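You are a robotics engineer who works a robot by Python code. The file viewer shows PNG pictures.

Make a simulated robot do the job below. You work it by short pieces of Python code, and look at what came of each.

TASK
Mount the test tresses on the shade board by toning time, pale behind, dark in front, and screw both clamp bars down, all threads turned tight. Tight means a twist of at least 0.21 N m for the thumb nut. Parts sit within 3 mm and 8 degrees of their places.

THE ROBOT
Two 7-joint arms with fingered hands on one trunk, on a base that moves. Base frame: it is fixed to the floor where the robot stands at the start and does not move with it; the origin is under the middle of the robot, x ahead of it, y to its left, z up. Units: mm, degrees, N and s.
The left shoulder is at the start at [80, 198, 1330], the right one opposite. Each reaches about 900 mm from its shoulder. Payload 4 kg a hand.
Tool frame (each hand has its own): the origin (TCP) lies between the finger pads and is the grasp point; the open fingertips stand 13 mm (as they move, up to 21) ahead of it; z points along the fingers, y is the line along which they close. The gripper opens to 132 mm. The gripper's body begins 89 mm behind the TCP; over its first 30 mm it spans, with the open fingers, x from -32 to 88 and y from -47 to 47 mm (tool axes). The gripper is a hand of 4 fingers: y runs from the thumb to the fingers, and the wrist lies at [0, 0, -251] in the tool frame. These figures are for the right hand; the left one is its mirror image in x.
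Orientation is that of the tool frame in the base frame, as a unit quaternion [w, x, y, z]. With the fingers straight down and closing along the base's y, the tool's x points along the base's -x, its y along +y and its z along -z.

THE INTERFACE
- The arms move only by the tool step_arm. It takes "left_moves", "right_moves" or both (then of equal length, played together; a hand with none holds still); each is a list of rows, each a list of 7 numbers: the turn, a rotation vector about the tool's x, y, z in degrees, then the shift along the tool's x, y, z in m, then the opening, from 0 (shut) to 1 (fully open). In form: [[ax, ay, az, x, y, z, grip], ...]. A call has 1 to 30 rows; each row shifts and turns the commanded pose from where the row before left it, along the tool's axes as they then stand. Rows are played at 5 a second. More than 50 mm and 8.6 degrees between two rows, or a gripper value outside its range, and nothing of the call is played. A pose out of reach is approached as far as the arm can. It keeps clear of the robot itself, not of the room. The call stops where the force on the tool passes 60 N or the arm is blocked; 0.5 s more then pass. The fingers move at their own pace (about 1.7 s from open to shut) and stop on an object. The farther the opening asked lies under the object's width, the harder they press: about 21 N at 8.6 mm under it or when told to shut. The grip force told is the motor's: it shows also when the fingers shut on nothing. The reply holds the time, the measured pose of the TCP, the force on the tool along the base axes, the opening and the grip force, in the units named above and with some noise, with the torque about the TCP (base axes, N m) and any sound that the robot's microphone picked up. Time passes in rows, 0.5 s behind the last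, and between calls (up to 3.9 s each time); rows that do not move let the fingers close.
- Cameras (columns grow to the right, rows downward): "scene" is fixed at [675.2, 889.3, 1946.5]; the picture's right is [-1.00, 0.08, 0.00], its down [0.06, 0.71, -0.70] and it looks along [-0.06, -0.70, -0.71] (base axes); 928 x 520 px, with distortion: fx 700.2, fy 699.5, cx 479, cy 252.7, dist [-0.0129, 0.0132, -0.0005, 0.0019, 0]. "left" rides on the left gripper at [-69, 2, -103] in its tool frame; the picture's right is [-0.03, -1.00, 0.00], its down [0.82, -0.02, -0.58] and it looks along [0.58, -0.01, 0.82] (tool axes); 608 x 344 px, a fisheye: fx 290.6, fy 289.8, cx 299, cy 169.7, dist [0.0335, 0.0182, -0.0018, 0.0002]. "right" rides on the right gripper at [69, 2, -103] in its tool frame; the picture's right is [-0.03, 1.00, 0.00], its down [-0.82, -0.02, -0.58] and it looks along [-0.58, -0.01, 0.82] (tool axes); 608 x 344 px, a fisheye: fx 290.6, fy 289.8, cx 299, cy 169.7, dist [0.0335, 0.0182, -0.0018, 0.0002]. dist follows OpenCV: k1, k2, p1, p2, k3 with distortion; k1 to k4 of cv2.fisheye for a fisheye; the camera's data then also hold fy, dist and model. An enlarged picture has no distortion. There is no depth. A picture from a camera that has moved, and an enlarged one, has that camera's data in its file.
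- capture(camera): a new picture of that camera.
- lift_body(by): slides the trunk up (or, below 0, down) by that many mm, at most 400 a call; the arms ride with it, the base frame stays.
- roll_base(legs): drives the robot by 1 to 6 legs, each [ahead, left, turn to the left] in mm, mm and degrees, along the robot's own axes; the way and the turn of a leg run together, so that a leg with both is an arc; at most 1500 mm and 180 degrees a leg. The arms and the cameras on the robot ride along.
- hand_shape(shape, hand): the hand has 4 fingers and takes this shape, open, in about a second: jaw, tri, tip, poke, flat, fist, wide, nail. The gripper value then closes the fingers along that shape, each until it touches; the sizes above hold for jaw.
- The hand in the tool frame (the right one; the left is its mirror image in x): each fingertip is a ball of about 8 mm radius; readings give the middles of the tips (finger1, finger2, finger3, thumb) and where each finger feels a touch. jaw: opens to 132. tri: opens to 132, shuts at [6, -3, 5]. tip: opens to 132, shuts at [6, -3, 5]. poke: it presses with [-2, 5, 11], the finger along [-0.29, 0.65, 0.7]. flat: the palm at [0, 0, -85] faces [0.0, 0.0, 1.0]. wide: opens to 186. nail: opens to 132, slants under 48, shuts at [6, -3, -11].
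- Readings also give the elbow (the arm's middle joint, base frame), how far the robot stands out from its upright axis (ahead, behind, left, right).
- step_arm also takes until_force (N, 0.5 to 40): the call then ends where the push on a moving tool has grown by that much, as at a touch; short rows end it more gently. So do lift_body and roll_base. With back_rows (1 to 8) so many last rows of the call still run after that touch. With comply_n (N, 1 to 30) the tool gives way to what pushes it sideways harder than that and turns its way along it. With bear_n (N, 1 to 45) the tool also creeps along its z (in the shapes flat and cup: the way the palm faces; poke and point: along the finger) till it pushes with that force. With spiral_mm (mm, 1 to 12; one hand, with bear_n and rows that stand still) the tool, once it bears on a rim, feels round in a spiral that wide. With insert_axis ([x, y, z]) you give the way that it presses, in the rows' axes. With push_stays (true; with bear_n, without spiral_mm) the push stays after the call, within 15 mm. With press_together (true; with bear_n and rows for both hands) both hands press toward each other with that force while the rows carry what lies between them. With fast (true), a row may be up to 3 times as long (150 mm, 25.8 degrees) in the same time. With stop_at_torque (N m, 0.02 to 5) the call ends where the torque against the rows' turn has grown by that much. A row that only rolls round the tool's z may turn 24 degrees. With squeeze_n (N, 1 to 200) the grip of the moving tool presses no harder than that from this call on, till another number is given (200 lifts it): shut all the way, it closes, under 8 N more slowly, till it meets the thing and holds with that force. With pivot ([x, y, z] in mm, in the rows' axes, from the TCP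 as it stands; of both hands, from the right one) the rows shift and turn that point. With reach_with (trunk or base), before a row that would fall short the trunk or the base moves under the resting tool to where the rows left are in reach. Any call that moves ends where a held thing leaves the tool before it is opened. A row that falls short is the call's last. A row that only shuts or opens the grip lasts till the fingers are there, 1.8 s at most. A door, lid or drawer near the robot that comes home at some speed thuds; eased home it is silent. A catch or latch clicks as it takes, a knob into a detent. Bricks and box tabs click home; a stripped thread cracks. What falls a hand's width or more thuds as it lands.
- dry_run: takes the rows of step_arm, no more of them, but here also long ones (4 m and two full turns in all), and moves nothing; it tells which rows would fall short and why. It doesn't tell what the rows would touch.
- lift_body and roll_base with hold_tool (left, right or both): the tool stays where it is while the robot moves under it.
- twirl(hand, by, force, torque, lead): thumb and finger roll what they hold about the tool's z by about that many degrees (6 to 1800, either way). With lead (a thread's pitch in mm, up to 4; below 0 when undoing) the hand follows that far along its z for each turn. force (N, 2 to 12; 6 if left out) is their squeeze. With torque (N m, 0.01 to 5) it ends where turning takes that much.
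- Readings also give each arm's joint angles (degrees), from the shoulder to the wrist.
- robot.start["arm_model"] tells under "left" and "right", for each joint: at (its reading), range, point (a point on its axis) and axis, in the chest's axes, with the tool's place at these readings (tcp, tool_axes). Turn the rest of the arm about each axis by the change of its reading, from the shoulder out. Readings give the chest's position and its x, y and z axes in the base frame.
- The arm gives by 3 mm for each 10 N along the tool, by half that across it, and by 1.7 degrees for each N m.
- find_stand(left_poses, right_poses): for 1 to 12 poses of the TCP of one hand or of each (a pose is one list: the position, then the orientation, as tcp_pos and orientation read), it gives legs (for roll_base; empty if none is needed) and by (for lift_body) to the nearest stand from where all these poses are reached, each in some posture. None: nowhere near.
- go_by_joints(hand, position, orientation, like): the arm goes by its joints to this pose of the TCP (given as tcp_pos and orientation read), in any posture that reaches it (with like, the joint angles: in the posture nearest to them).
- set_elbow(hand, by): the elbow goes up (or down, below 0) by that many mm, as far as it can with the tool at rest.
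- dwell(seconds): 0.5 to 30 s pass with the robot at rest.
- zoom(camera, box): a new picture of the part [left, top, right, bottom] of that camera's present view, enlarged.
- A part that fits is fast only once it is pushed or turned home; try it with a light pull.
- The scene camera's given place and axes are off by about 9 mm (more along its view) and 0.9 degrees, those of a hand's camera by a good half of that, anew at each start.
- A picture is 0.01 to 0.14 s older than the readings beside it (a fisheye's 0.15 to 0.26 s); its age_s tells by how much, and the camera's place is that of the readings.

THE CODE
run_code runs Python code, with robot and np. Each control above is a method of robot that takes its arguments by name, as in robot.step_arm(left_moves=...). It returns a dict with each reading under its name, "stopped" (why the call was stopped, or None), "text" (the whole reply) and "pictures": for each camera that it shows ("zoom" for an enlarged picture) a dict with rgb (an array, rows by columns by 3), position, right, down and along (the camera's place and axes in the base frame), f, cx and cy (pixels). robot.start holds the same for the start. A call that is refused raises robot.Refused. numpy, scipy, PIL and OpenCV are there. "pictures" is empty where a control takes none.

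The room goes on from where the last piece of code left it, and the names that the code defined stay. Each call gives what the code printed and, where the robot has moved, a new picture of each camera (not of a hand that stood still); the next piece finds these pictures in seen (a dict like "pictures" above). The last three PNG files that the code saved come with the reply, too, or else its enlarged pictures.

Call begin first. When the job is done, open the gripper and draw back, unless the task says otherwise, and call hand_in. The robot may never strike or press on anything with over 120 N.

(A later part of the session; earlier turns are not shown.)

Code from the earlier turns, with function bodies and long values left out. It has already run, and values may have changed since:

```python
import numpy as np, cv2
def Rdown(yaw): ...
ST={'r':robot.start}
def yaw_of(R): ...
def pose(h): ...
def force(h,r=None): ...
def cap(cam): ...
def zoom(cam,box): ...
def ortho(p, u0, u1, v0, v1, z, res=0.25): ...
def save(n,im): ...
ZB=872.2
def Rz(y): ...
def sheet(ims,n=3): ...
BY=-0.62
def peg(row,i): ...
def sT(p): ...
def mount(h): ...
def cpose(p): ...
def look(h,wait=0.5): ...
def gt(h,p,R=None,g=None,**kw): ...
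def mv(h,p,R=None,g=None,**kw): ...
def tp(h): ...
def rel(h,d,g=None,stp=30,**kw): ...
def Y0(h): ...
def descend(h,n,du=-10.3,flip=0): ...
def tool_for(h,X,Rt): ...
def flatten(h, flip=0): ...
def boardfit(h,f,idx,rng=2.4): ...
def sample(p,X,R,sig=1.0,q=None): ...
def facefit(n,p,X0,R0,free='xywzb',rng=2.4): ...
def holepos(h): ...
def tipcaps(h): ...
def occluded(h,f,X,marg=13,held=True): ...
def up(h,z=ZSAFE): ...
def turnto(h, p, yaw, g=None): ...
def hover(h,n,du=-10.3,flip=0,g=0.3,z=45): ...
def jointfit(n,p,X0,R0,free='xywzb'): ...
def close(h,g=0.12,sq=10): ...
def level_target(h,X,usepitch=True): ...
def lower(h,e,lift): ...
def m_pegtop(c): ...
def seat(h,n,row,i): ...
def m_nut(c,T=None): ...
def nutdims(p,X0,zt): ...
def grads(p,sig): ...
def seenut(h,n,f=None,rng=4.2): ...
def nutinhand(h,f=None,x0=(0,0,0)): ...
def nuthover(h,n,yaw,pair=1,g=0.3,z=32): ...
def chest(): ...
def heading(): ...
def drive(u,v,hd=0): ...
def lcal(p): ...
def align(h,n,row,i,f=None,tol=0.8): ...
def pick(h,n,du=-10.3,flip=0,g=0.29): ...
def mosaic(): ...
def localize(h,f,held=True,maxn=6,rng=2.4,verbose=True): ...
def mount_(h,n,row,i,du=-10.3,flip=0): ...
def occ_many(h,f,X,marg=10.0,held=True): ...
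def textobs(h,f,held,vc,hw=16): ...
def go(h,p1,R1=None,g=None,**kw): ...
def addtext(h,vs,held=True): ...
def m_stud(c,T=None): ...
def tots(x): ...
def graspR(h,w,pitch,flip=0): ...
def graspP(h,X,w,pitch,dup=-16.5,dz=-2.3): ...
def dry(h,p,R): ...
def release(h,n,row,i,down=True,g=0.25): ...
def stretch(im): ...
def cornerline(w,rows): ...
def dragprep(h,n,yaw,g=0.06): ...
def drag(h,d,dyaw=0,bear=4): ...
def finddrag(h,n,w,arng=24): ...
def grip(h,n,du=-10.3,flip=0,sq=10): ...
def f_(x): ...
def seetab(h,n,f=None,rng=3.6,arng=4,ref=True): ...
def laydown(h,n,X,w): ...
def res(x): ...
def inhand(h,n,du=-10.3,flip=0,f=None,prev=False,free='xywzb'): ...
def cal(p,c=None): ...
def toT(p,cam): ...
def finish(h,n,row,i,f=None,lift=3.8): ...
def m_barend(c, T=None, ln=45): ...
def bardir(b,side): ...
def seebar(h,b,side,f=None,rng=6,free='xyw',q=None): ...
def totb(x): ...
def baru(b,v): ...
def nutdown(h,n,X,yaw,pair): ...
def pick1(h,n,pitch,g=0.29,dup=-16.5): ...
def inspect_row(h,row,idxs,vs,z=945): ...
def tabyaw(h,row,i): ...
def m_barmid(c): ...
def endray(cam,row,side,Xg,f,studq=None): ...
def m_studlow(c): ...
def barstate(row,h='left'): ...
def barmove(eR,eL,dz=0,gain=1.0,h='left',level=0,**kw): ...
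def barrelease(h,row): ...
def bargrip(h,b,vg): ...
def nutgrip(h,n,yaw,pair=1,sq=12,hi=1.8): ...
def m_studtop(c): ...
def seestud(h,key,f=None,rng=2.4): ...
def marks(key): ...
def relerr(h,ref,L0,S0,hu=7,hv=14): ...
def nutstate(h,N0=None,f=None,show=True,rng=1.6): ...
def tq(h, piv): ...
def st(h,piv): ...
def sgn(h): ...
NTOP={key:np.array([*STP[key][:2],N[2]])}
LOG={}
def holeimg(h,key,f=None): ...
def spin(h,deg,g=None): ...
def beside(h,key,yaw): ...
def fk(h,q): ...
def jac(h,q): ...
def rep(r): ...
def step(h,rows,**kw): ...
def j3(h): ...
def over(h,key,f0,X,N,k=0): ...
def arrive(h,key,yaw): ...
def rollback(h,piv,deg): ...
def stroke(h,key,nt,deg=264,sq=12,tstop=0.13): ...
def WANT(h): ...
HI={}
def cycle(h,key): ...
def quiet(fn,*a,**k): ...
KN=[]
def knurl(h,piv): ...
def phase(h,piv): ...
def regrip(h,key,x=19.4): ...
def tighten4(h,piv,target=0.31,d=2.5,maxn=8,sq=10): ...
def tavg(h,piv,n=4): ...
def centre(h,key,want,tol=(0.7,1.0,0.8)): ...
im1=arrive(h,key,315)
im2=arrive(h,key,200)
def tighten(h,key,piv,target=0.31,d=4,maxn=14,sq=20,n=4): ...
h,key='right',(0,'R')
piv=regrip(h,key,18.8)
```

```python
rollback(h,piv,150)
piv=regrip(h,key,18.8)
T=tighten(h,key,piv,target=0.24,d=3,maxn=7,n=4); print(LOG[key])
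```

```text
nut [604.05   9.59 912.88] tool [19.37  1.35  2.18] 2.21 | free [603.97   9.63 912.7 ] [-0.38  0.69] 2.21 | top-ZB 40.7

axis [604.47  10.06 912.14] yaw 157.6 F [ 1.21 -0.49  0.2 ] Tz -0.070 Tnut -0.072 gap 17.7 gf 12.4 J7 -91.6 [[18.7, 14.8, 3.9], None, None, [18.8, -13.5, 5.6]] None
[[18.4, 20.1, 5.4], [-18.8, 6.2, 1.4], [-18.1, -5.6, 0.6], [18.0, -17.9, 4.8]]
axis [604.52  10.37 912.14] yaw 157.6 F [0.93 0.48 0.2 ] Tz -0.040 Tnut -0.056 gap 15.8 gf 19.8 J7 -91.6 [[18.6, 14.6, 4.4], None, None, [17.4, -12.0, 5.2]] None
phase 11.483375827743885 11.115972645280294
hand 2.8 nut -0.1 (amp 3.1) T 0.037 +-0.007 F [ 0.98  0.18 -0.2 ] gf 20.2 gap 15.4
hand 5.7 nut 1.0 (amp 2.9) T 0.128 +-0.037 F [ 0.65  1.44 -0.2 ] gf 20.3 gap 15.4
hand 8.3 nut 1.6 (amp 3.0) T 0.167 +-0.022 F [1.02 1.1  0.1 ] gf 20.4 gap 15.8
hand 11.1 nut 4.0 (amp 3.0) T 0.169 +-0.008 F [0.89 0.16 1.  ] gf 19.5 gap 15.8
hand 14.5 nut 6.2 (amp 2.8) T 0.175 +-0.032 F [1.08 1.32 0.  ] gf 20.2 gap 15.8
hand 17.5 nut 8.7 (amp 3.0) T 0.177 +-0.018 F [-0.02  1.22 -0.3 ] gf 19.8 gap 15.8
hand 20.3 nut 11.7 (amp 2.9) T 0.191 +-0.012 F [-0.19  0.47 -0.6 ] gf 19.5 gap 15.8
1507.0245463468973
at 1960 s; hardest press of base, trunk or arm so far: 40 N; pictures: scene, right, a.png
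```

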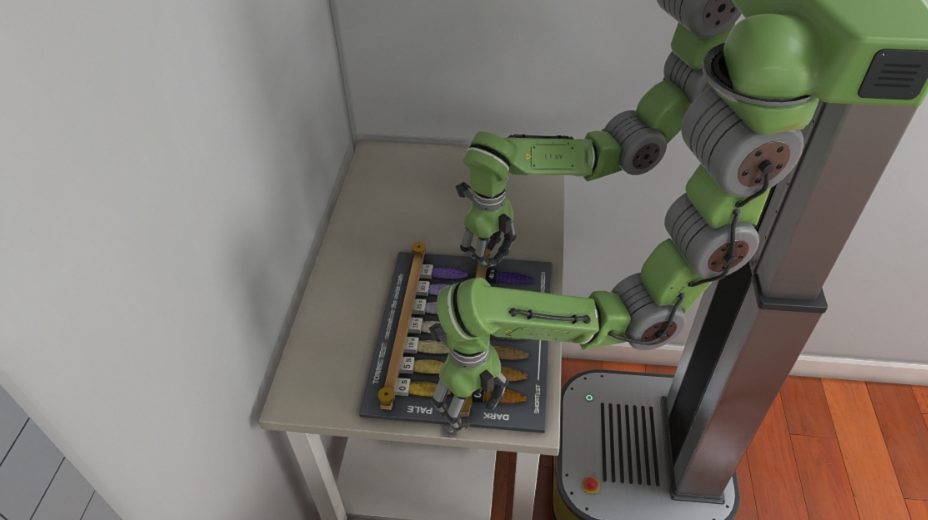

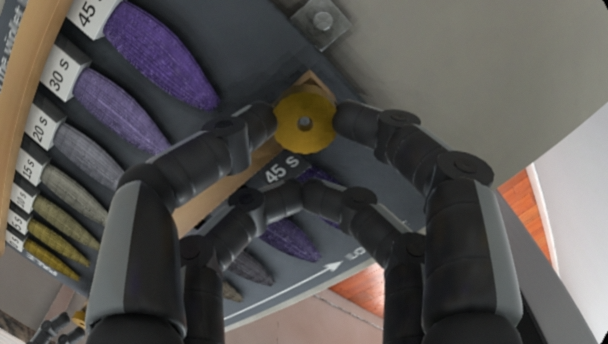

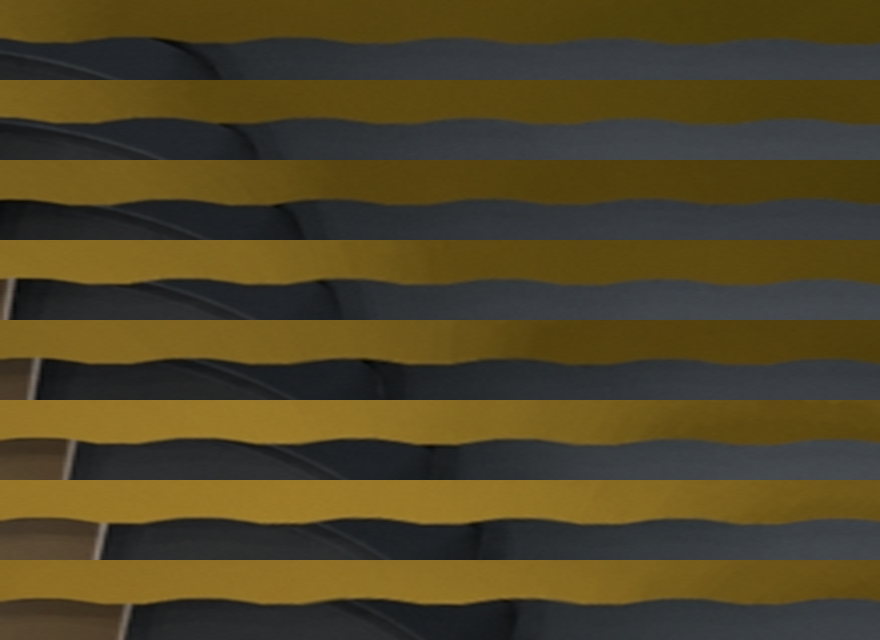

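```python
T=tighten(h,key,piv,target=0.295,d=8,maxn=9,n=4); print(LOG[key])
```

```text
hand 8.1 nut 6.9 (amp 3.1) T 0.207 +-0.025 F [-1.4  -0.66  0.4 ] gf 20.0 gap 15.4
hand 15.7 nut 13.9 (amp 3.1) T 0.238 +-0.021 F [ 0.87 -0.86 -0.1 ] gf 20.1 gap 15.4
hand 24.2 nut 21.7 (amp 2.9) T 0.247 +-0.035 F [-0.52 -0.5  -0.5 ] gf 20.5 gap 15.6
hand 32.0 nut 27.6 (amp 3.0) T 0.260 +-0.007 F [-1.42 -1.68 -0.9 ] gf 19.9 gap 15.5
hand 40.3 nut 34.2 (amp 3.0) T 0.297 +-0.005 F [-2.11 -1.81 -0.6 ] gf 19.9 gap 15.5
1541.2528784984204
at 1975 s; hardest press of base, trunk or arm so far: 40 N; pictures: scene, right, a.png
```

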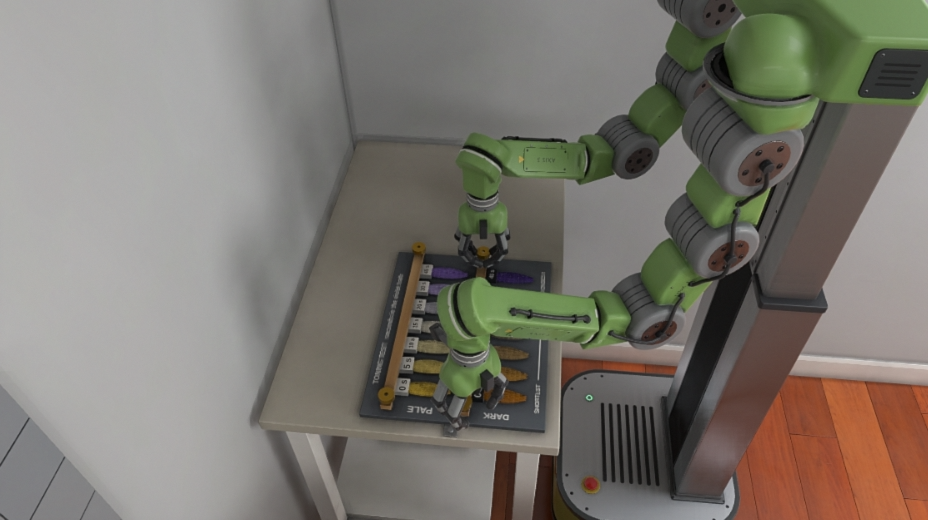

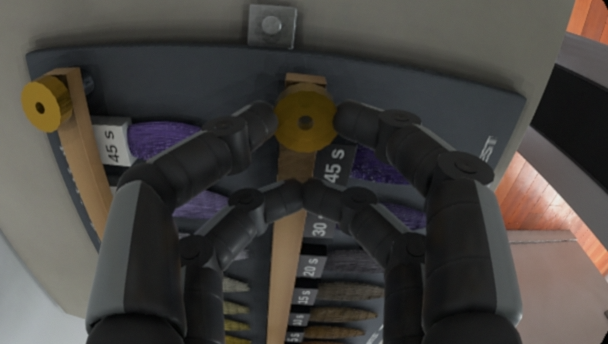

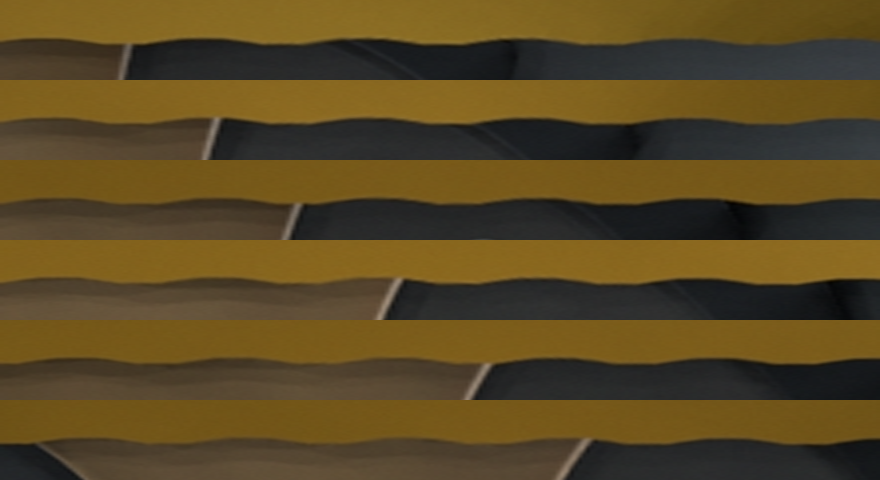

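```python
print(tavg(h,piv,5))
step(h,[[0,0,0,0,0,0,0.3]]*3); PH={(0,'R'):phase(h,piv)[0]}; rel(h,[0,0,14],stp=7); rel(h,[0,0,40])
h,key='left',(0,'L')
im,nt=quiet(centre,h,key,WANT(h))
done,piv,stp=stroke(h,key,nt,deg=144,tstop=0.10)
print(tavg(h,piv))
rollback(h,piv,done)
piv=regrip(h,key,18.8); print(j3(h))
```

```text
(0.2995539712447981, 0.028906958877303074)
nut [605.59 356.93 913.6 ] tool [-17.75   0.18   1.56] 2.17 | free [605.55 356.97 913.44] [0.29 0.63] 2.15 | top-ZB 41.4

axis [602.75 357.91 914.03] yaw -116.6 F [-5.21 -3.19  0.5 ] Tz 0.000 Tnut 0.058 gap 15.2 gf 12.6 J7 70.8 [[-17.3, 13.8, 5.2], None, None, [-16.9, -12.8, 6.5]] None
axis [603.3  362.43 913.15] yaw 171.9 F [-7.29  3.14  0.  ] Tz 0.080 Tnut 0.118 gap 15.2 gf 12.2 J7 6.2 [[-17.1, 14.3, 5.1], None, None, [-16.8, -13.5, 6.1]] None
(0, 'L') turned 143 total 1419 J3 [  60.  193. -167.]
(0.1204798198571474, 0.014921076382563575)
nut [604.83 356.96 913.61] tool [-18.4    1.24   2.29] 2.13 | free [604.84 356.96 913.6 ] [0.04 0.33] 2.13 | top-ZB 41.4

axis [604.61 361.28 915.2 ] yaw -45.3 F [-0.45  0.22 -0.3 ] Tz -0.030 Tnut -0.028 gap 17.6 gf 12.2 J7 135.6 [[-18.6, 15.1, 4.7], None, None, [-19.8, -12.1, 5.0]] None
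[[-17.6, 19.8, 5.0], [17.7, 7.1, 0.2], [17.5, -4.7, 1.2], [-18.0, -17.8, 5.1]]
axis [604.81 361.31 915.  ] yaw -45.3 F [-0.34  0.75  0.1 ] Tz -0.050 Tnut -0.056 gap 17.5 gf 19.4 J7 135.6 [[-18.4, 14.7, 4.4], None, None, [-18.6, -11.6, 5.6]] None
phase 12.367249830109508 12.238725280659338
[  79.  199. -168.]
at 2003 s; hardest press of base, trunk or arm so far: 40 N; pictures: scene, right, left, 3640_zoom.png, 3642_zoom.png, 3646_zoom.png
```

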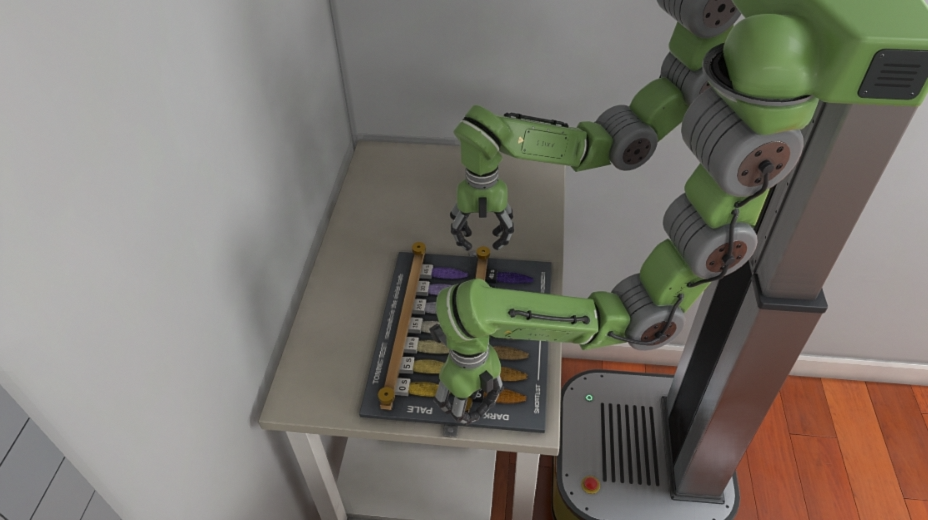

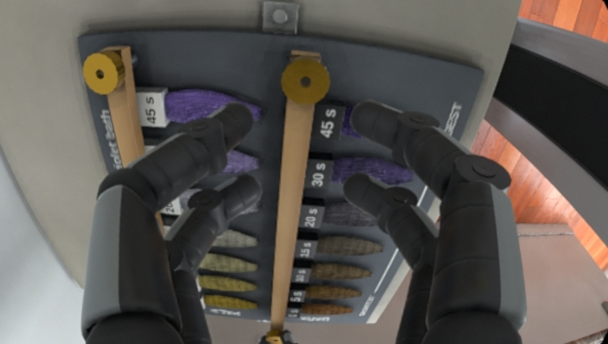

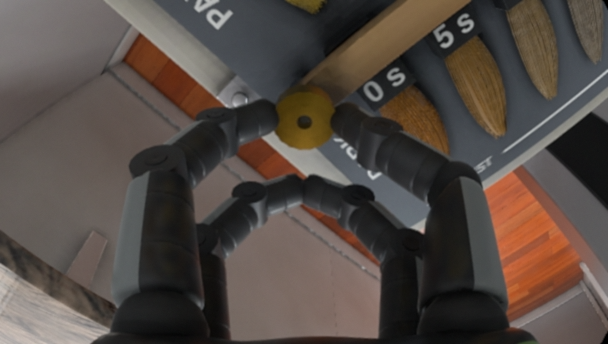

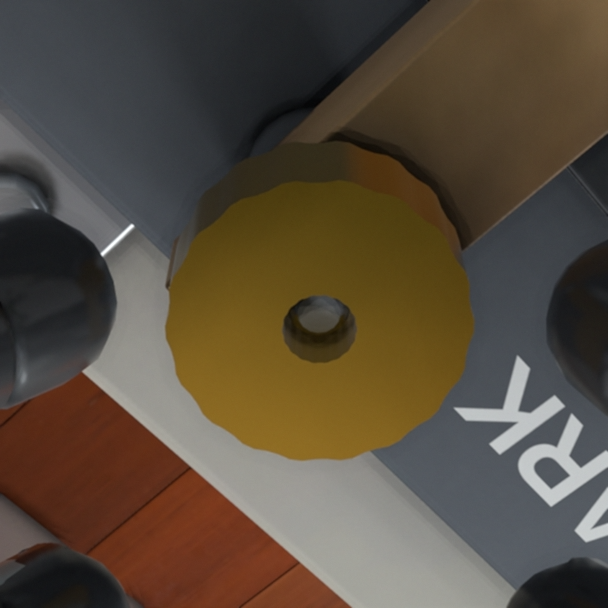

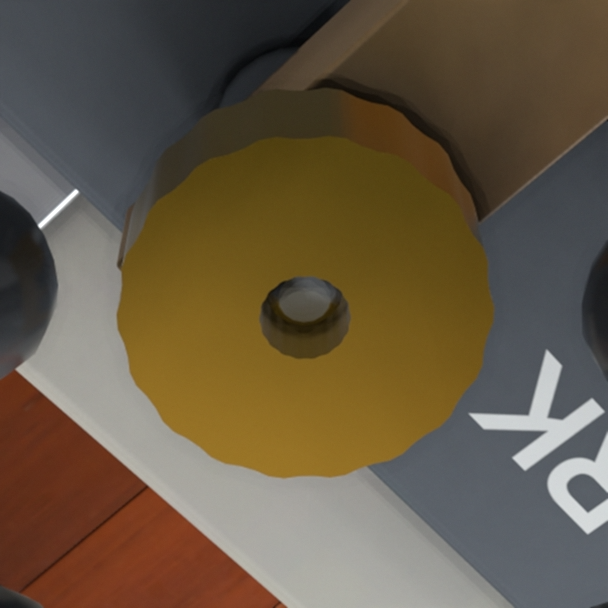

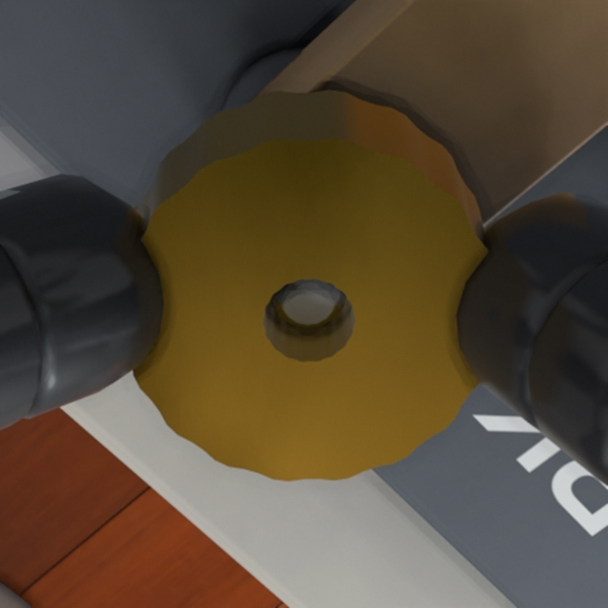

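```python
def tighten(h,key,piv,target=0.31,d=8,maxn=14,sq=20,n=4):
    y0=yaw_of(pose(h)[1]); KN.clear(); p0,a,im=phase(h,piv); KN.append(im); tot=0; m=max(2,int(np.ceil(d/8))); sh=np.zeros(3)
    for k in range(maxn):
        ya=yaw_of(pose(h)[1])
        r=step(h,[[0,0,d/m,float(sh[0]/m),float(sh[1]/m),d/m/360/1000,0.05]]*m,pivot=piv,squeeze_n=sq)
        T,s=tavg(h,piv,n); r=ST['r']; p1,a,im=phase(h,piv); KN.append(im)
        F=pose(h)[1].T@force(h); sh=F*0.15e-3 if np.hypot(F[0],F[1])>2.2 else np.zeros(3)
        dh=(ya-yaw_of(pose(h)[1])+90)%360-90; c=dh-min(dh/2,5); tot+=(p1-p0-c+10)%20-10+c; p0=p1
        print('hand %.1f nut %.1f (amp %.1f) T %.3f +-%.3f'%((y0-yaw_of(pose(h)[1])+90)%360-90,tot,a,T,s),'Ftool',F,'gf',r[h+'_gripper_force'],'gap',r[h+'_finger_gap'])
        if T>=target or np.linalg.norm(force(h)[:2])>7: break
    LOG[key]+=tot
    save('a',np.vstack(KN[-8:])); return T
T=tighten(h,key,piv,target=0.295,d=8,maxn=16,n=3); print(LOG[key])
```

```text
hand 7.9 nut 2.7 (amp 3.1) T 0.108 +-0.024 Ftool [ 0.93 -1.88  0.  ] gf 20.6 gap 17.2
hand 15.8 nut 10.1 (amp 3.1) T 0.107 +-0.005 Ftool [-0.16 -2.37 -1.01] gf 19.7 gap 17.2
hand 23.9 nut 17.9 (amp 2.5) T 0.143 +-0.003 Ftool [ 1.61 -1.03 -0.9 ] gf 19.7 gap 17.2
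hand 31.9 nut 25.6 (amp 1.5) T 0.154 +-0.008 Ftool [ 1.86 -1.32 -0.01] gf 19.9 gap 17.2
hand 39.7 nut 31.7 (amp 2.5) T 0.176 +-0.015 Ftool [ 1.56 -2.66 -1.  ] gf 19.9 gap 17.1
hand 47.7 nut 38.2 (amp 2.1) T 0.156 +-0.011 Ftool [ 0.59 -0.97  0.79] gf 20.3 gap 17.1
hand 55.9 nut 45.7 (amp 1.5) T 0.171 +-0.027 Ftool [ 0.14 -2.64  0.59] gf 20.4 gap 17.1
hand 63.5 nut 53.6 (amp 2.2) T 0.206 +-0.017 Ftool [-0.61 -1.49  0.1 ] gf 20.1 gap 17.1
hand 71.5 nut 61.7 (amp 3.2) T 0.207 +-0.016 Ftool [-0.34  0.38  0.4 ] gf 20.0 gap 17.1
hand 79.7 nut 68.3 (amp 2.9) T 0.230 +-0.015 Ftool [ 0.49 -0.64 -0.9 ] gf 20.2 gap 16.9
hand 87.6 nut 77.1 (amp 3.0) T 0.255 +-0.015 Ftool [-1.83 -2.74  0.21] gf 19.6 gap 17.0
hand 95.6 nut 84.3 (amp 3.0) T 0.218 +-0.017 Ftool [-0.01 -1.03  0.79] gf 20.0 gap 17.0
hand 104.0 nut 87.9 (amp 3.0) T 0.040 +-0.016 Ftool [-5.75 -1.17 -0.71] gf 20.6 gap 17.3
hand 111.8 nut 87.9 (amp 3.0) T 0.148 +-0.001 Ftool [-8.37 -1.04  0.18] gf 20.5 gap 17.1
1506.6521151734764
at 2038 s; hardest press of base, trunk or arm so far: 40 N; pictures: scene, left, a.png
```

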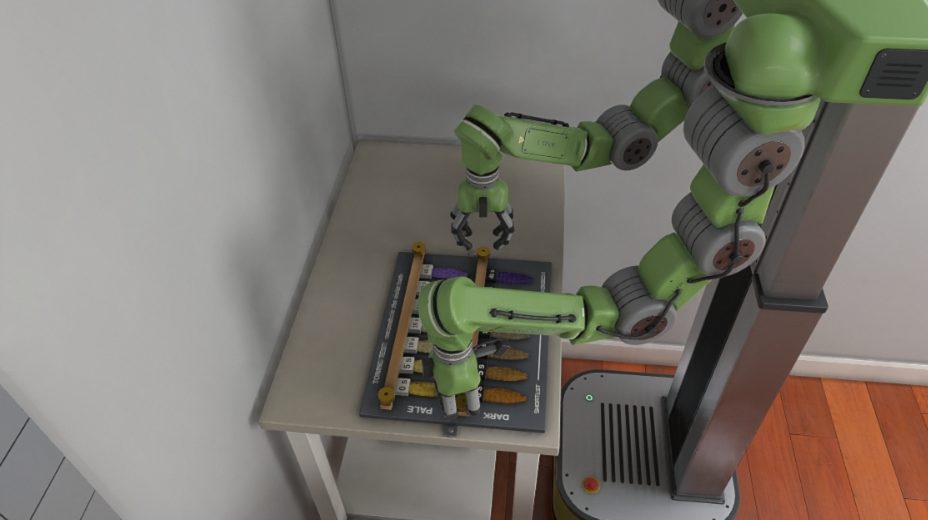

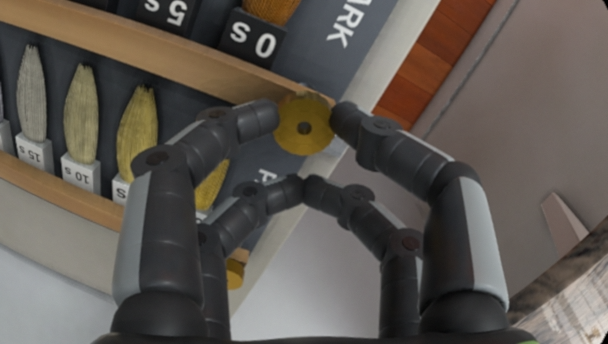

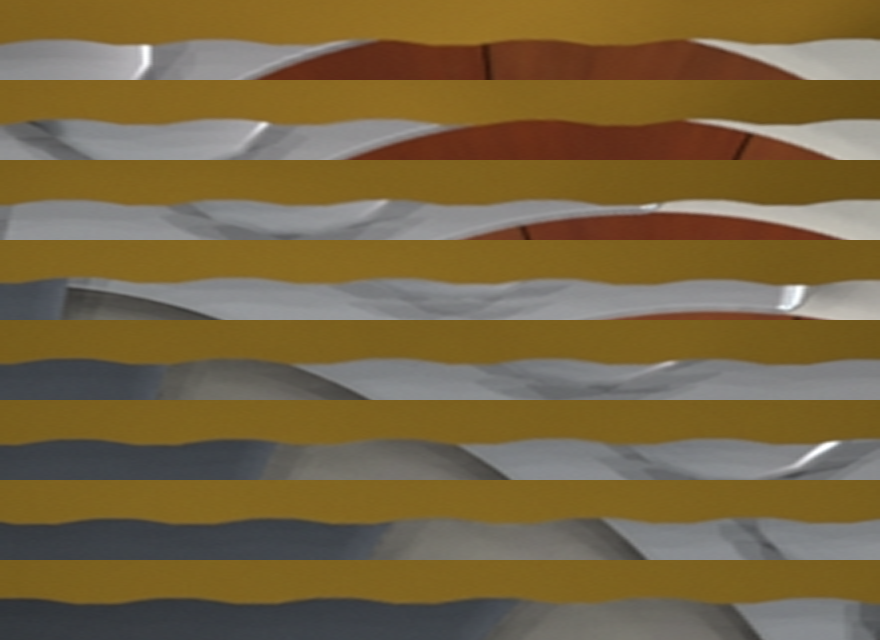

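```python
step(h,[[0,0,0,0,0,0,0.3]]*3)
piv=regrip(h,key,18.8)
T=tighten(h,key,piv,target=0.295,d=6,maxn=9,n=3); print(LOG[key])
```

```text
nut [603.09 358.52 914.02] tool [-18.77   0.31   1.95] 2.14 | free [603.09 358.51 914.05] [0.05 0.13] 2.14 | top-ZB 41.8

axis [603.19 360.95 914.53] yaw -157.1 F [-0.22 -2.68  0.  ] Tz -0.020 Tnut -0.064 gap 19.3 gf 11.8 J7 33.7 [[-17.9, 15.7, 4.4], None, None, [-19.1, -12.9, 4.7]] None
[[-18.0, 20.2, 5.3], [17.2, 5.3, 0.2], [18.2, -6.9, 0.8], [-18.6, -17.7, 4.2]]
axis [602.91 361.4  913.67] yaw -157.1 F [-1.8  -2.36 -0.3 ] Tz -0.010 Tnut -0.037 gap 18.1 gf 20.1 J7 33.7 [[-18.5, 15.4, 5.8], None, None, [-17.8, -12.5, 4.9]] None
phase 19.86496482344586 0.19778979592976498
hand 6.2 nut -0.2 (amp 3.0) T 0.038 +-0.016 Ftool [-2.08  0.58 -0.1 ] gf 19.7 gap 17.8
hand 12.1 nut 0.2 (amp 3.1) T 0.119 +-0.009 Ftool [0.69 1.61 0.2 ] gf 20.8 gap 17.8
hand 17.7 nut 0.5 (amp 3.0) T 0.231 +-0.007 Ftool [ 0.67  1.85 -0.5 ] gf 19.9 gap 18.3
hand 23.5 nut 3.1 (amp 3.0) T 0.256 +-0.017 Ftool [ 0.52  2.14 -0.8 ] gf 19.7 gap 18.1
hand 30.2 nut 5.5 (amp 3.0) T 0.037 +-0.027 Ftool [-5.61 -1.15 -0.5 ] gf 20.6 gap 17.9
hand 36.2 nut 5.8 (amp 3.1) T 0.142 +-0.028 Ftool [-6.88 -2.23 -1.38] gf 19.9 gap 18.5
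1512.4247745246983
at 2060 s; hardest press of base, trunk or arm so far: 40 N; pictures: scene, left, a.png
```

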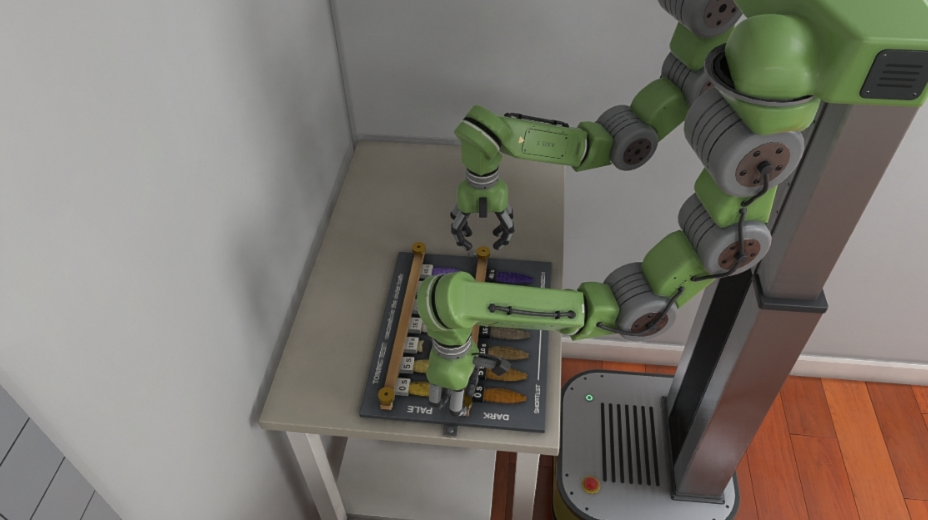

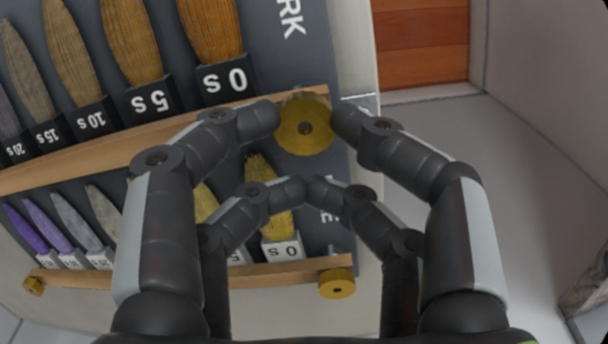

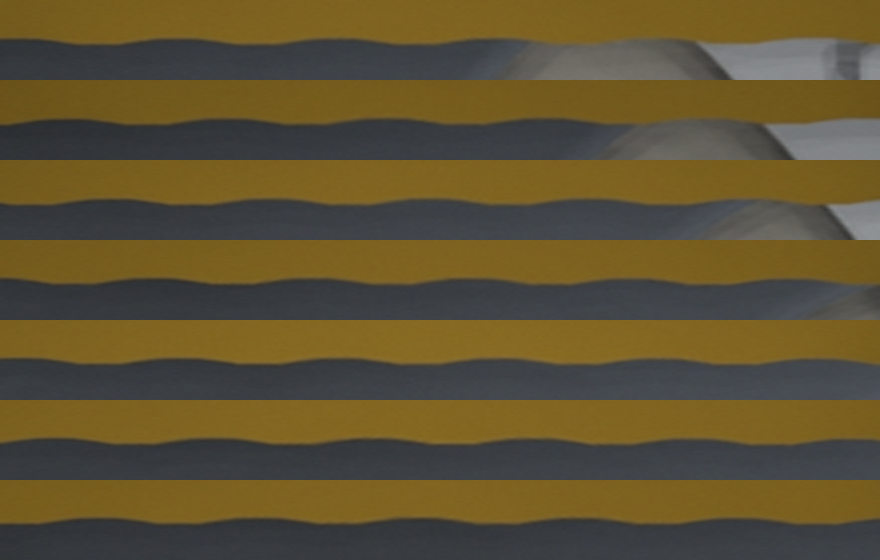

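```python
step(h,[[0,0,0,0,0,0,0.3]]*3)
piv=regrip(h,key,19.7)
T=tighten(h,key,piv,target=0.295,d=6,maxn=9,n=3); print(LOG[key])
```

```text
nut [603.64 358.29 914.18] tool [-20.03   0.98   2.1 ] 2.11 | free [603.63 358.28 914.21] [0.14 0.03] 2.11 | top-ZB 42.0

axis [603.02 361.44 913.03] yaw 166.7 F [ 0.14  0.33 -1.1 ] Tz -0.050 Tnut -0.043 gap 18.7 gf 12.4 J7 1.4 [[-18.6, 14.9, 5.1], None, None, [-18.8, -13.8, 4.5]] None
[[-18.9, 19.6, 4.9], [17.6, 5.6, 0.8], [18.4, -6.0, -0.3], [-18.5, -17.6, 5.5]]
axis [602.98 361.82 912.93] yaw 166.5 F [0.07 0.72 0.  ] Tz -0.090 Tnut -0.075 gap 18.0 gf 20.2 J7 1.4 [[-17.9, 14.7, 4.7], None, None, [-18.5, -13.5, 5.2]] None
phase 5.946756537203612 5.798175007575281
hand 5.6 nut 0.1 (amp 3.1) T 0.037 +-0.021 Ftool [ 2.59 -0.32 -1.08] gf 19.1 gap 17.9
hand 11.6 nut 0.2 (amp 3.0) T 0.134 +-0.025 Ftool [-2.01 -2.13 -0.  ] gf 20.2 gap 17.8
hand 17.2 nut 0.5 (amp 3.2) T 0.207 +-0.015 Ftool [-1.65 -0.82  0.39] gf 19.9 gap 17.7
hand 23.4 nut 3.0 (amp 3.1) T 0.289 +-0.027 Ftool [-1.34 -1.79 -0.49] gf 20.2 gap 17.7
hand 29.6 nut 2.8 (amp 2.1) T 0.127 +-0.016 Ftool [ 4.98 -2.53  0.04] gf 20.5 gap 17.5
hand 35.7 nut 2.2 (amp 3.2) T 0.221 +-0.026 Ftool [ 3.43 -2.28  0.04] gf 20.3 gap 17.4
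hand 41.9 nut 1.6 (amp 3.6) T 0.021 +-0.011 Ftool [12.21 -1.3   0.47] gf 20.1 gap 16.4
1514.059875048926
at 2085 s; hardest press of base, trunk or arm so far: 40 N; pictures: scene, left, a.png
```

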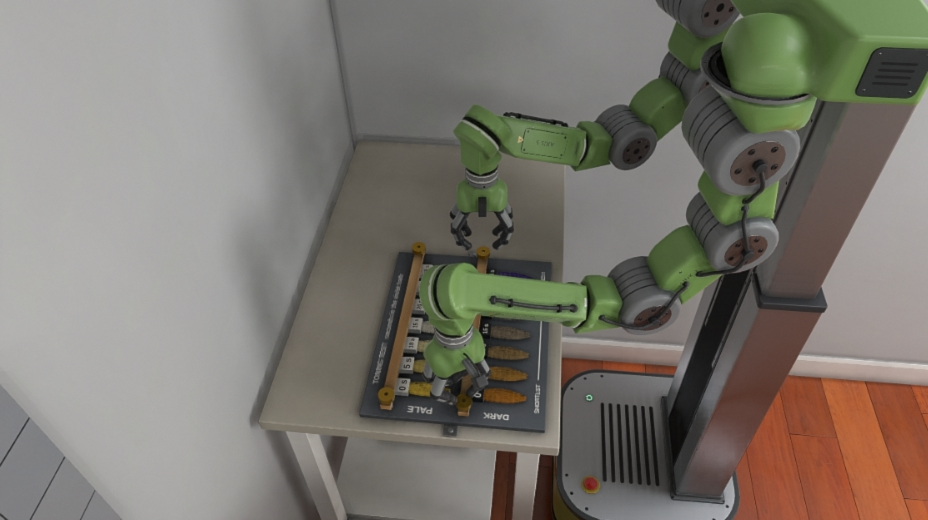

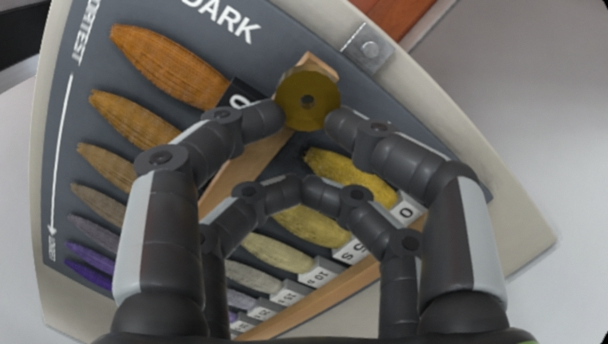

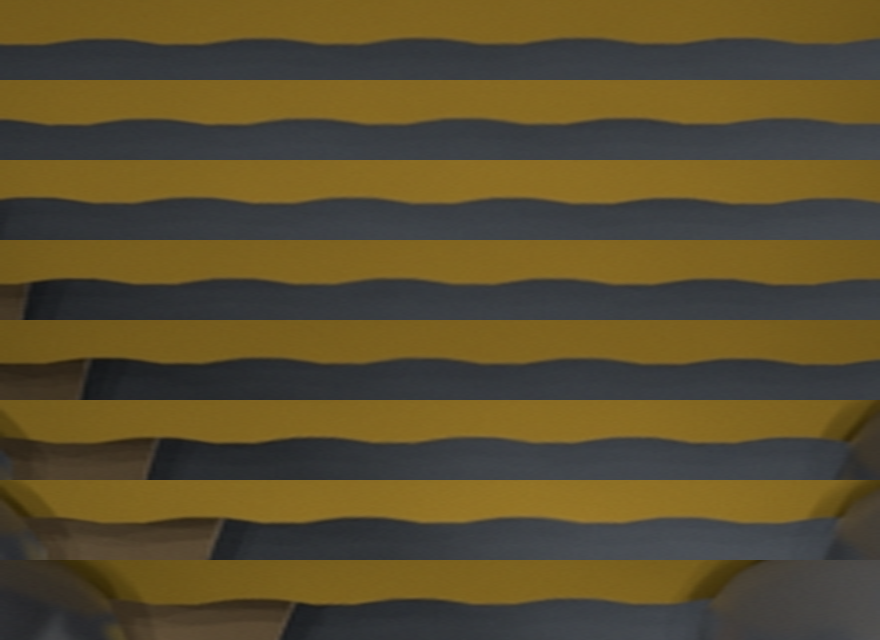

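```python
step(h,[[0,0,0,0,0,0,0.3]]*4); st(h,piv)
N,im,nt=nutstate(h,N0=NTOP[key],rng=3.2); print('phase',phase(h,nt)[:2])
rel(h,[0,0,14],stp=7); rel(h,[0,0,42])
gt('left',[640,480,1010],Rdown(180),0.6); print(j3('left'))
spin('right',100); gt('right',[660,-160,1010],Rdown(0),0.6); print(j3('right'))
sc=cap('scene'); z=zoom('scene',[340,230,580,440]); save('a',z['rgb'])
```

```text
axis [606.7  357.05 914.07] yaw 124.6 F [1.06 0.3  0.2 ] Tz -0.010 Tnut 0.011 gap 39.5 gf 0.1 J7 -36.7 None None
nut [605.99 358.5  914.05] tool [-25.01   0.33   1.81] 2.09 | free [606.01 358.47 913.95] [-0.39 -0.14] 2.09 | top-ZB 41.9
phase (np.float64(8.702502495533452), np.float64(2.9289950660342168))
[  86.  203. -168.]
[  42. -196. -164.]
at 2096 s; hardest press of base, trunk or arm so far: 40 N; pictures: scene, right, left, a.png
```

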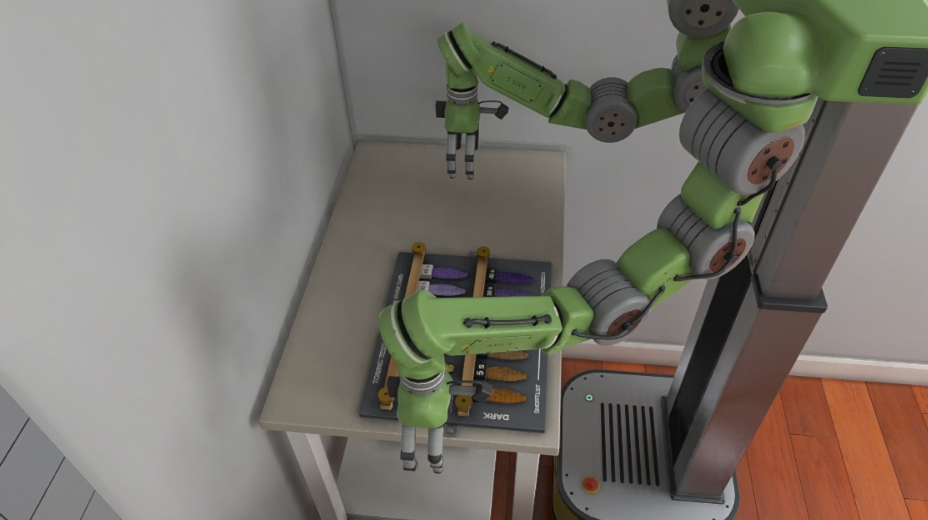

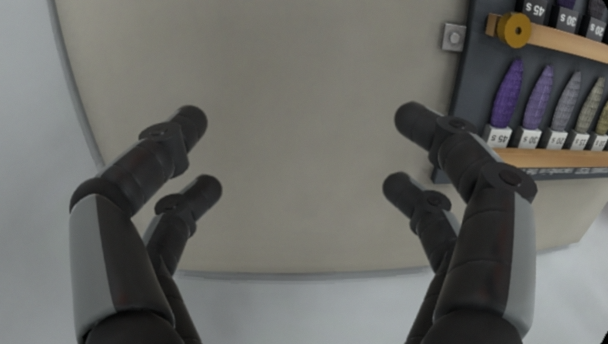

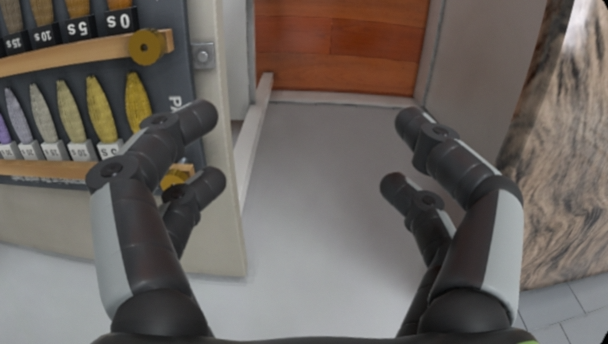

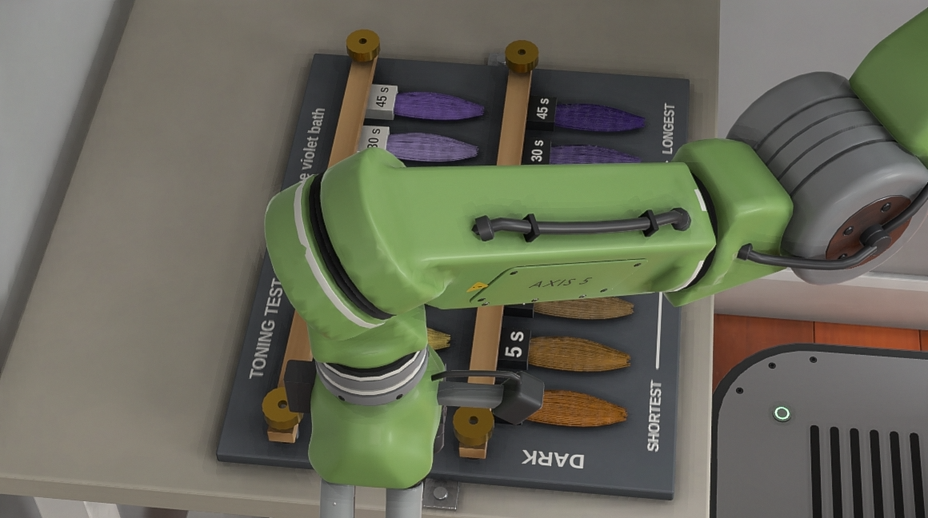

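```python
h,key='right',(1,'R')
gt(h,[720,-60,975],Rdown(0),0.3); spin(h,-170)
im=quiet(arrive,h,key,170)
piv=regrip(h,key,19.0)
def holdtest(h,key,piv,target=0.245,d=3.5,maxn=9):
    p0=phase(h,piv)[0]; y0=yaw_of(pose(h)[1])
    for k in range(maxn):
        step(h,[[0,0,d/2,0,0,0,0.05]]*2,pivot=piv,squeeze_n=20)
        T,s=tavg(h,piv,4); p1=phase(h,piv)[0]; F=pose(h)[1].T@force(h)
        print('hand %.1f nut %.1f T %.3f +-%.3f'%((y0-yaw_of(pose(h)[1])+90)%360-90,(p1-p0+6)%20-6,T,s),F)
        if T>=target or np.hypot(F[0],F[1])>5.5: break
holdtest(h,key,piv)
step(h,[[0,0,0,0,0,0,0.3]]*4)
```

```text
nut [735.39   7.28 913.61] tool [17.97  0.88  2.  ] 2.25 | free [735.39   7.29 913.6 ] [-0.1  0. ] 2.25 | top-ZB 41.4

nut [735.43   7.76 913.14] tool [18.69  0.44  1.76] 2.24 | free [735.45   7.78 913.16] [-0.21  0.15] 2.24 | top-ZB 40.9

axis [735.79  10.23 913.97] yaw 169.9 F [0.37 0.78 0.6 ] Tz 0.030 Tnut 0.014 gap 21.0 gf 12.0 J7 -103.7 [[18.4, 14.4, 5.6], None, None, [19.3, -13.6, 5.4]] None
[[17.4, 19.7, 5.3], [-17.9, 6.5, -0.7], [-18.2, -6.0, 0.0], [19.3, -18.3, 5.4]]
axis [735.9   10.29 914.14] yaw 170.0 F [-0.22  1.18 -0.5 ] Tz 0.060 Tnut 0.039 gap 19.4 gf 19.9 J7 -103.7 [[18.1, 13.7, 5.1], None, None, [18.4, -13.4, 4.3]] None
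phase 18.229370835796487 18.326182659833307
hand 3.3 nut 0.1 T 0.117 +-0.023 [0.27 0.87 0.6 ]
hand 6.6 nut 0.5 T 0.188 +-0.021 [ 0.68  1.33 -0.8 ]
hand 10.5 nut 0.1 T 0.083 +-0.022 [ 5.93  0.18 -0.49]
at 2121 s; hardest press of base, trunk or arm so far: 40 N; pictures: scene, right, 3906_zoom.png, 3913_zoom.png, 3920_zoom.png
```

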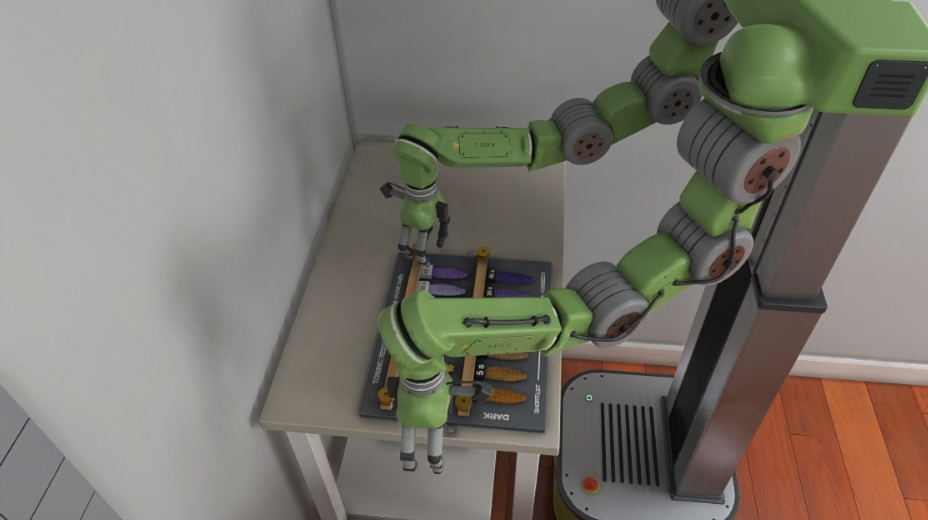

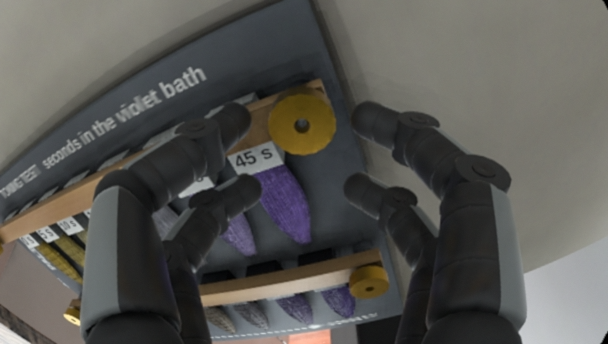

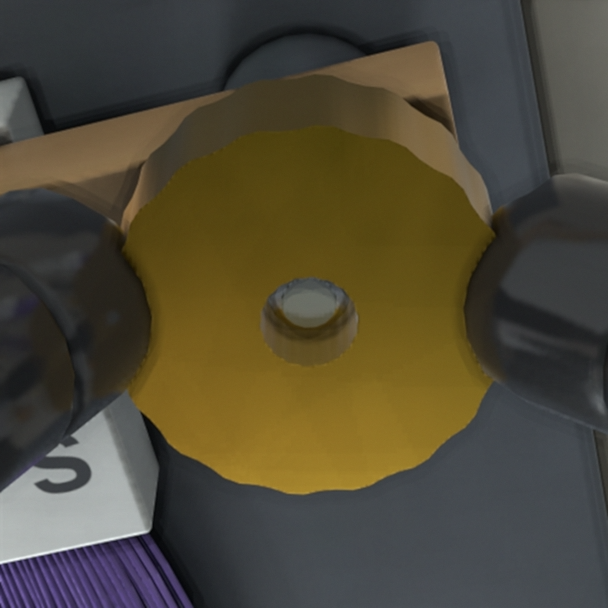

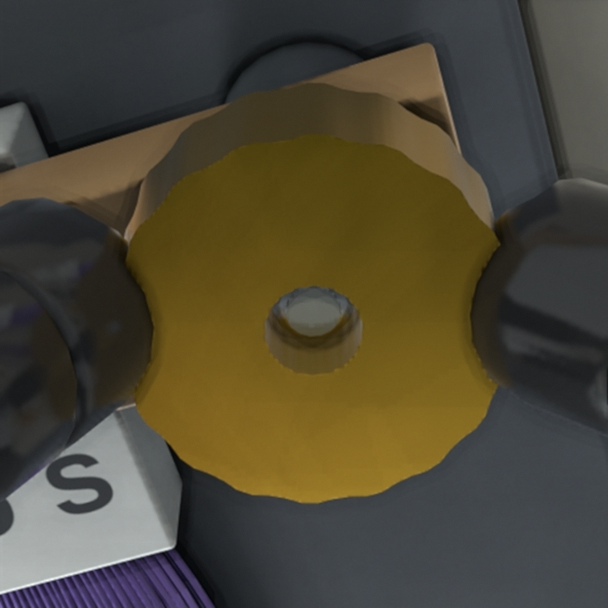

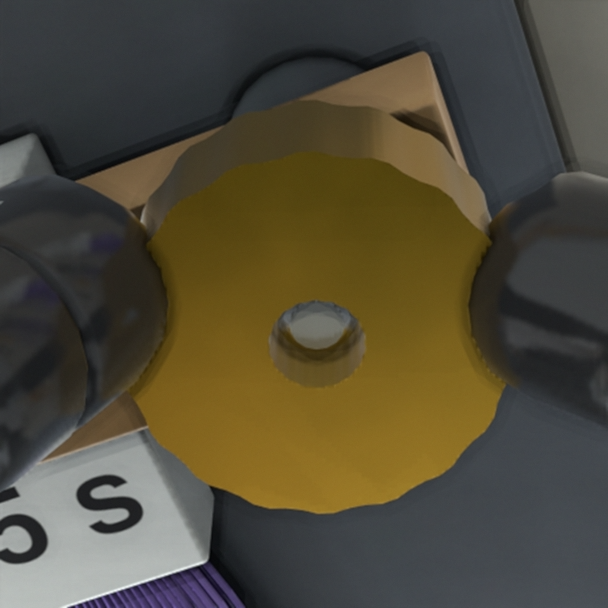

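```python
piv=regrip(h,key,19.4)
holdtest(h,key,piv,d=3,maxn=11)
step(h,[[0,0,0,0,0,0,0.3]]*4); save('a',holeimg(h,key))
```

```text
nut [735.83   7.59 912.84] tool [19.99  0.84  2.68] 2.22 | free [735.83   7.59 912.83] [-0.   0.2] 2.22 | top-ZB 40.6

axis [734.91   9.82 913.49] yaw 159.4 F [-1.   -0.08 -0.2 ] Tz -0.010 Tnut -0.001 gap 20.5 gf 12.0 J7 -93.3 [[19.6, 14.9, 4.3], None, None, [18.8, -14.5, 5.0]] None
[[17.4, 20.5, 5.3], [-17.5, 5.6, 1.2], [-18.0, -6.4, 1.1], [19.4, -18.5, 5.3]]
axis [734.97  10.04 913.69] yaw 159.4 F [-0.06 -0.21  0.7 ] Tz -0.030 Tnut -0.026 gap 18.7 gf 8.8 J7 -93.3 [[19.7, 14.7, 5.0], None, None, [19.1, -13.6, 5.0]] None
phase 18.26474310632389 18.149784380056843
hand 3.0 nut 0.2 T -0.013 +-0.022 [-0.92 -0.47 -0.1 ]
hand 5.7 nut 0.4 T 0.004 +-0.016 [-0.47 -1.64  0.21]
hand 9.0 nut 0.8 T 0.048 +-0.017 [0.45 0.54 0.7 ]
hand 11.7 nut 0.4 T 0.102 +-0.009 [1.38 0.91 0.99]
hand 14.7 nut 0.4 T 0.132 +-0.017 [-0.71 -0.27  0.1 ]
hand 17.7 nut 0.4 T 0.183 +-0.026 [-0.93  0.91 -0.21]
hand 20.5 nut 0.6 T 0.209 +-0.014 [ 0.01 -0.5  -0.5 ]
hand 23.6 nut 1.0 T 0.253 +-0.010 [-0.34  1.34 -0.81]
nut [735.46   6.43 912.91] tool [18.92  1.52  2.55] 2.13 | free [735.4   6.5 912.7] [-0.46  0.98] 2.14 | top-ZB 40.7
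at 2152 s; hardest press of base, trunk or arm so far: 40 N; pictures: scene, right, a.png
```

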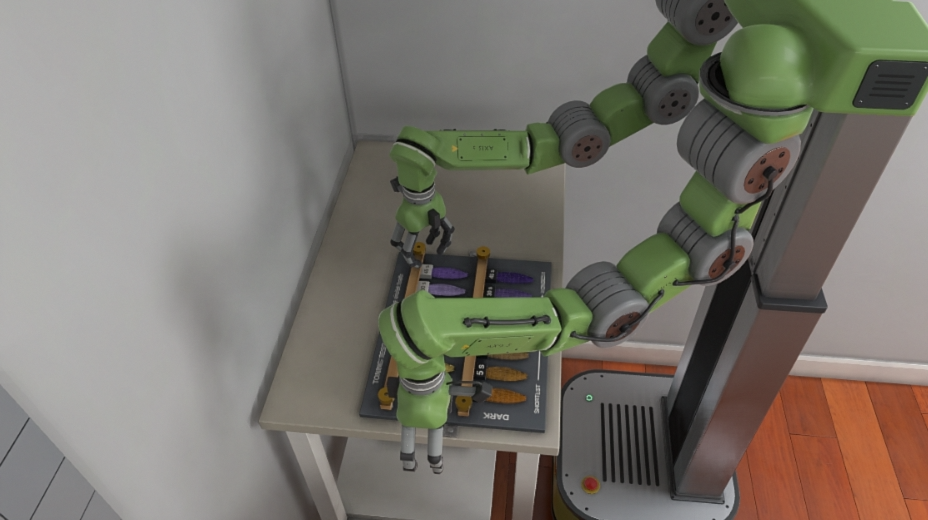

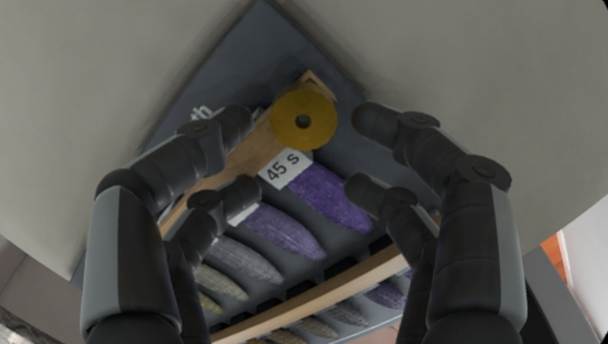

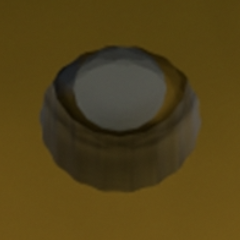

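```python
rel(h,[0,0,14],stp=7); rel(h,[0,0,50]); spin(h,yaw_of(pose(h)[1]))
gt(h,[735,70,1010],Rdown(0),1.0); fR=look(h)
oR=ortho(cal(fR),470,800,-30,185,ZB+11,0.4)
gt(h,[700,-150,1020],Rdown(0),1.0)
h='left'; gt(h,[735,290,1010],Rdown(180),1.0); fL=look(h)
oL=ortho(cal(fL),470,800,185,400,ZB+11,0.4)
o=np.ascontiguousarray(np.hstack([oL,oR]))
for row in (0,1):
    for i in range(7):
        pg=peg(row,i); a=pg+Rz(BY)@np.array([-10,0,0]); b=pg+Rz(BY)@np.array([-110,0,0])
        P=lambda X:(int((400-X[1])/0.4),int((800-X[0])/0.4))
        cv2.line(o,P(a),P(b),(255,0,0),1)
save('a',o)
```

```text
at 2162 s; hardest press of base, trunk or arm so far: 40 N; pictures: scene, right, left, a.png
```

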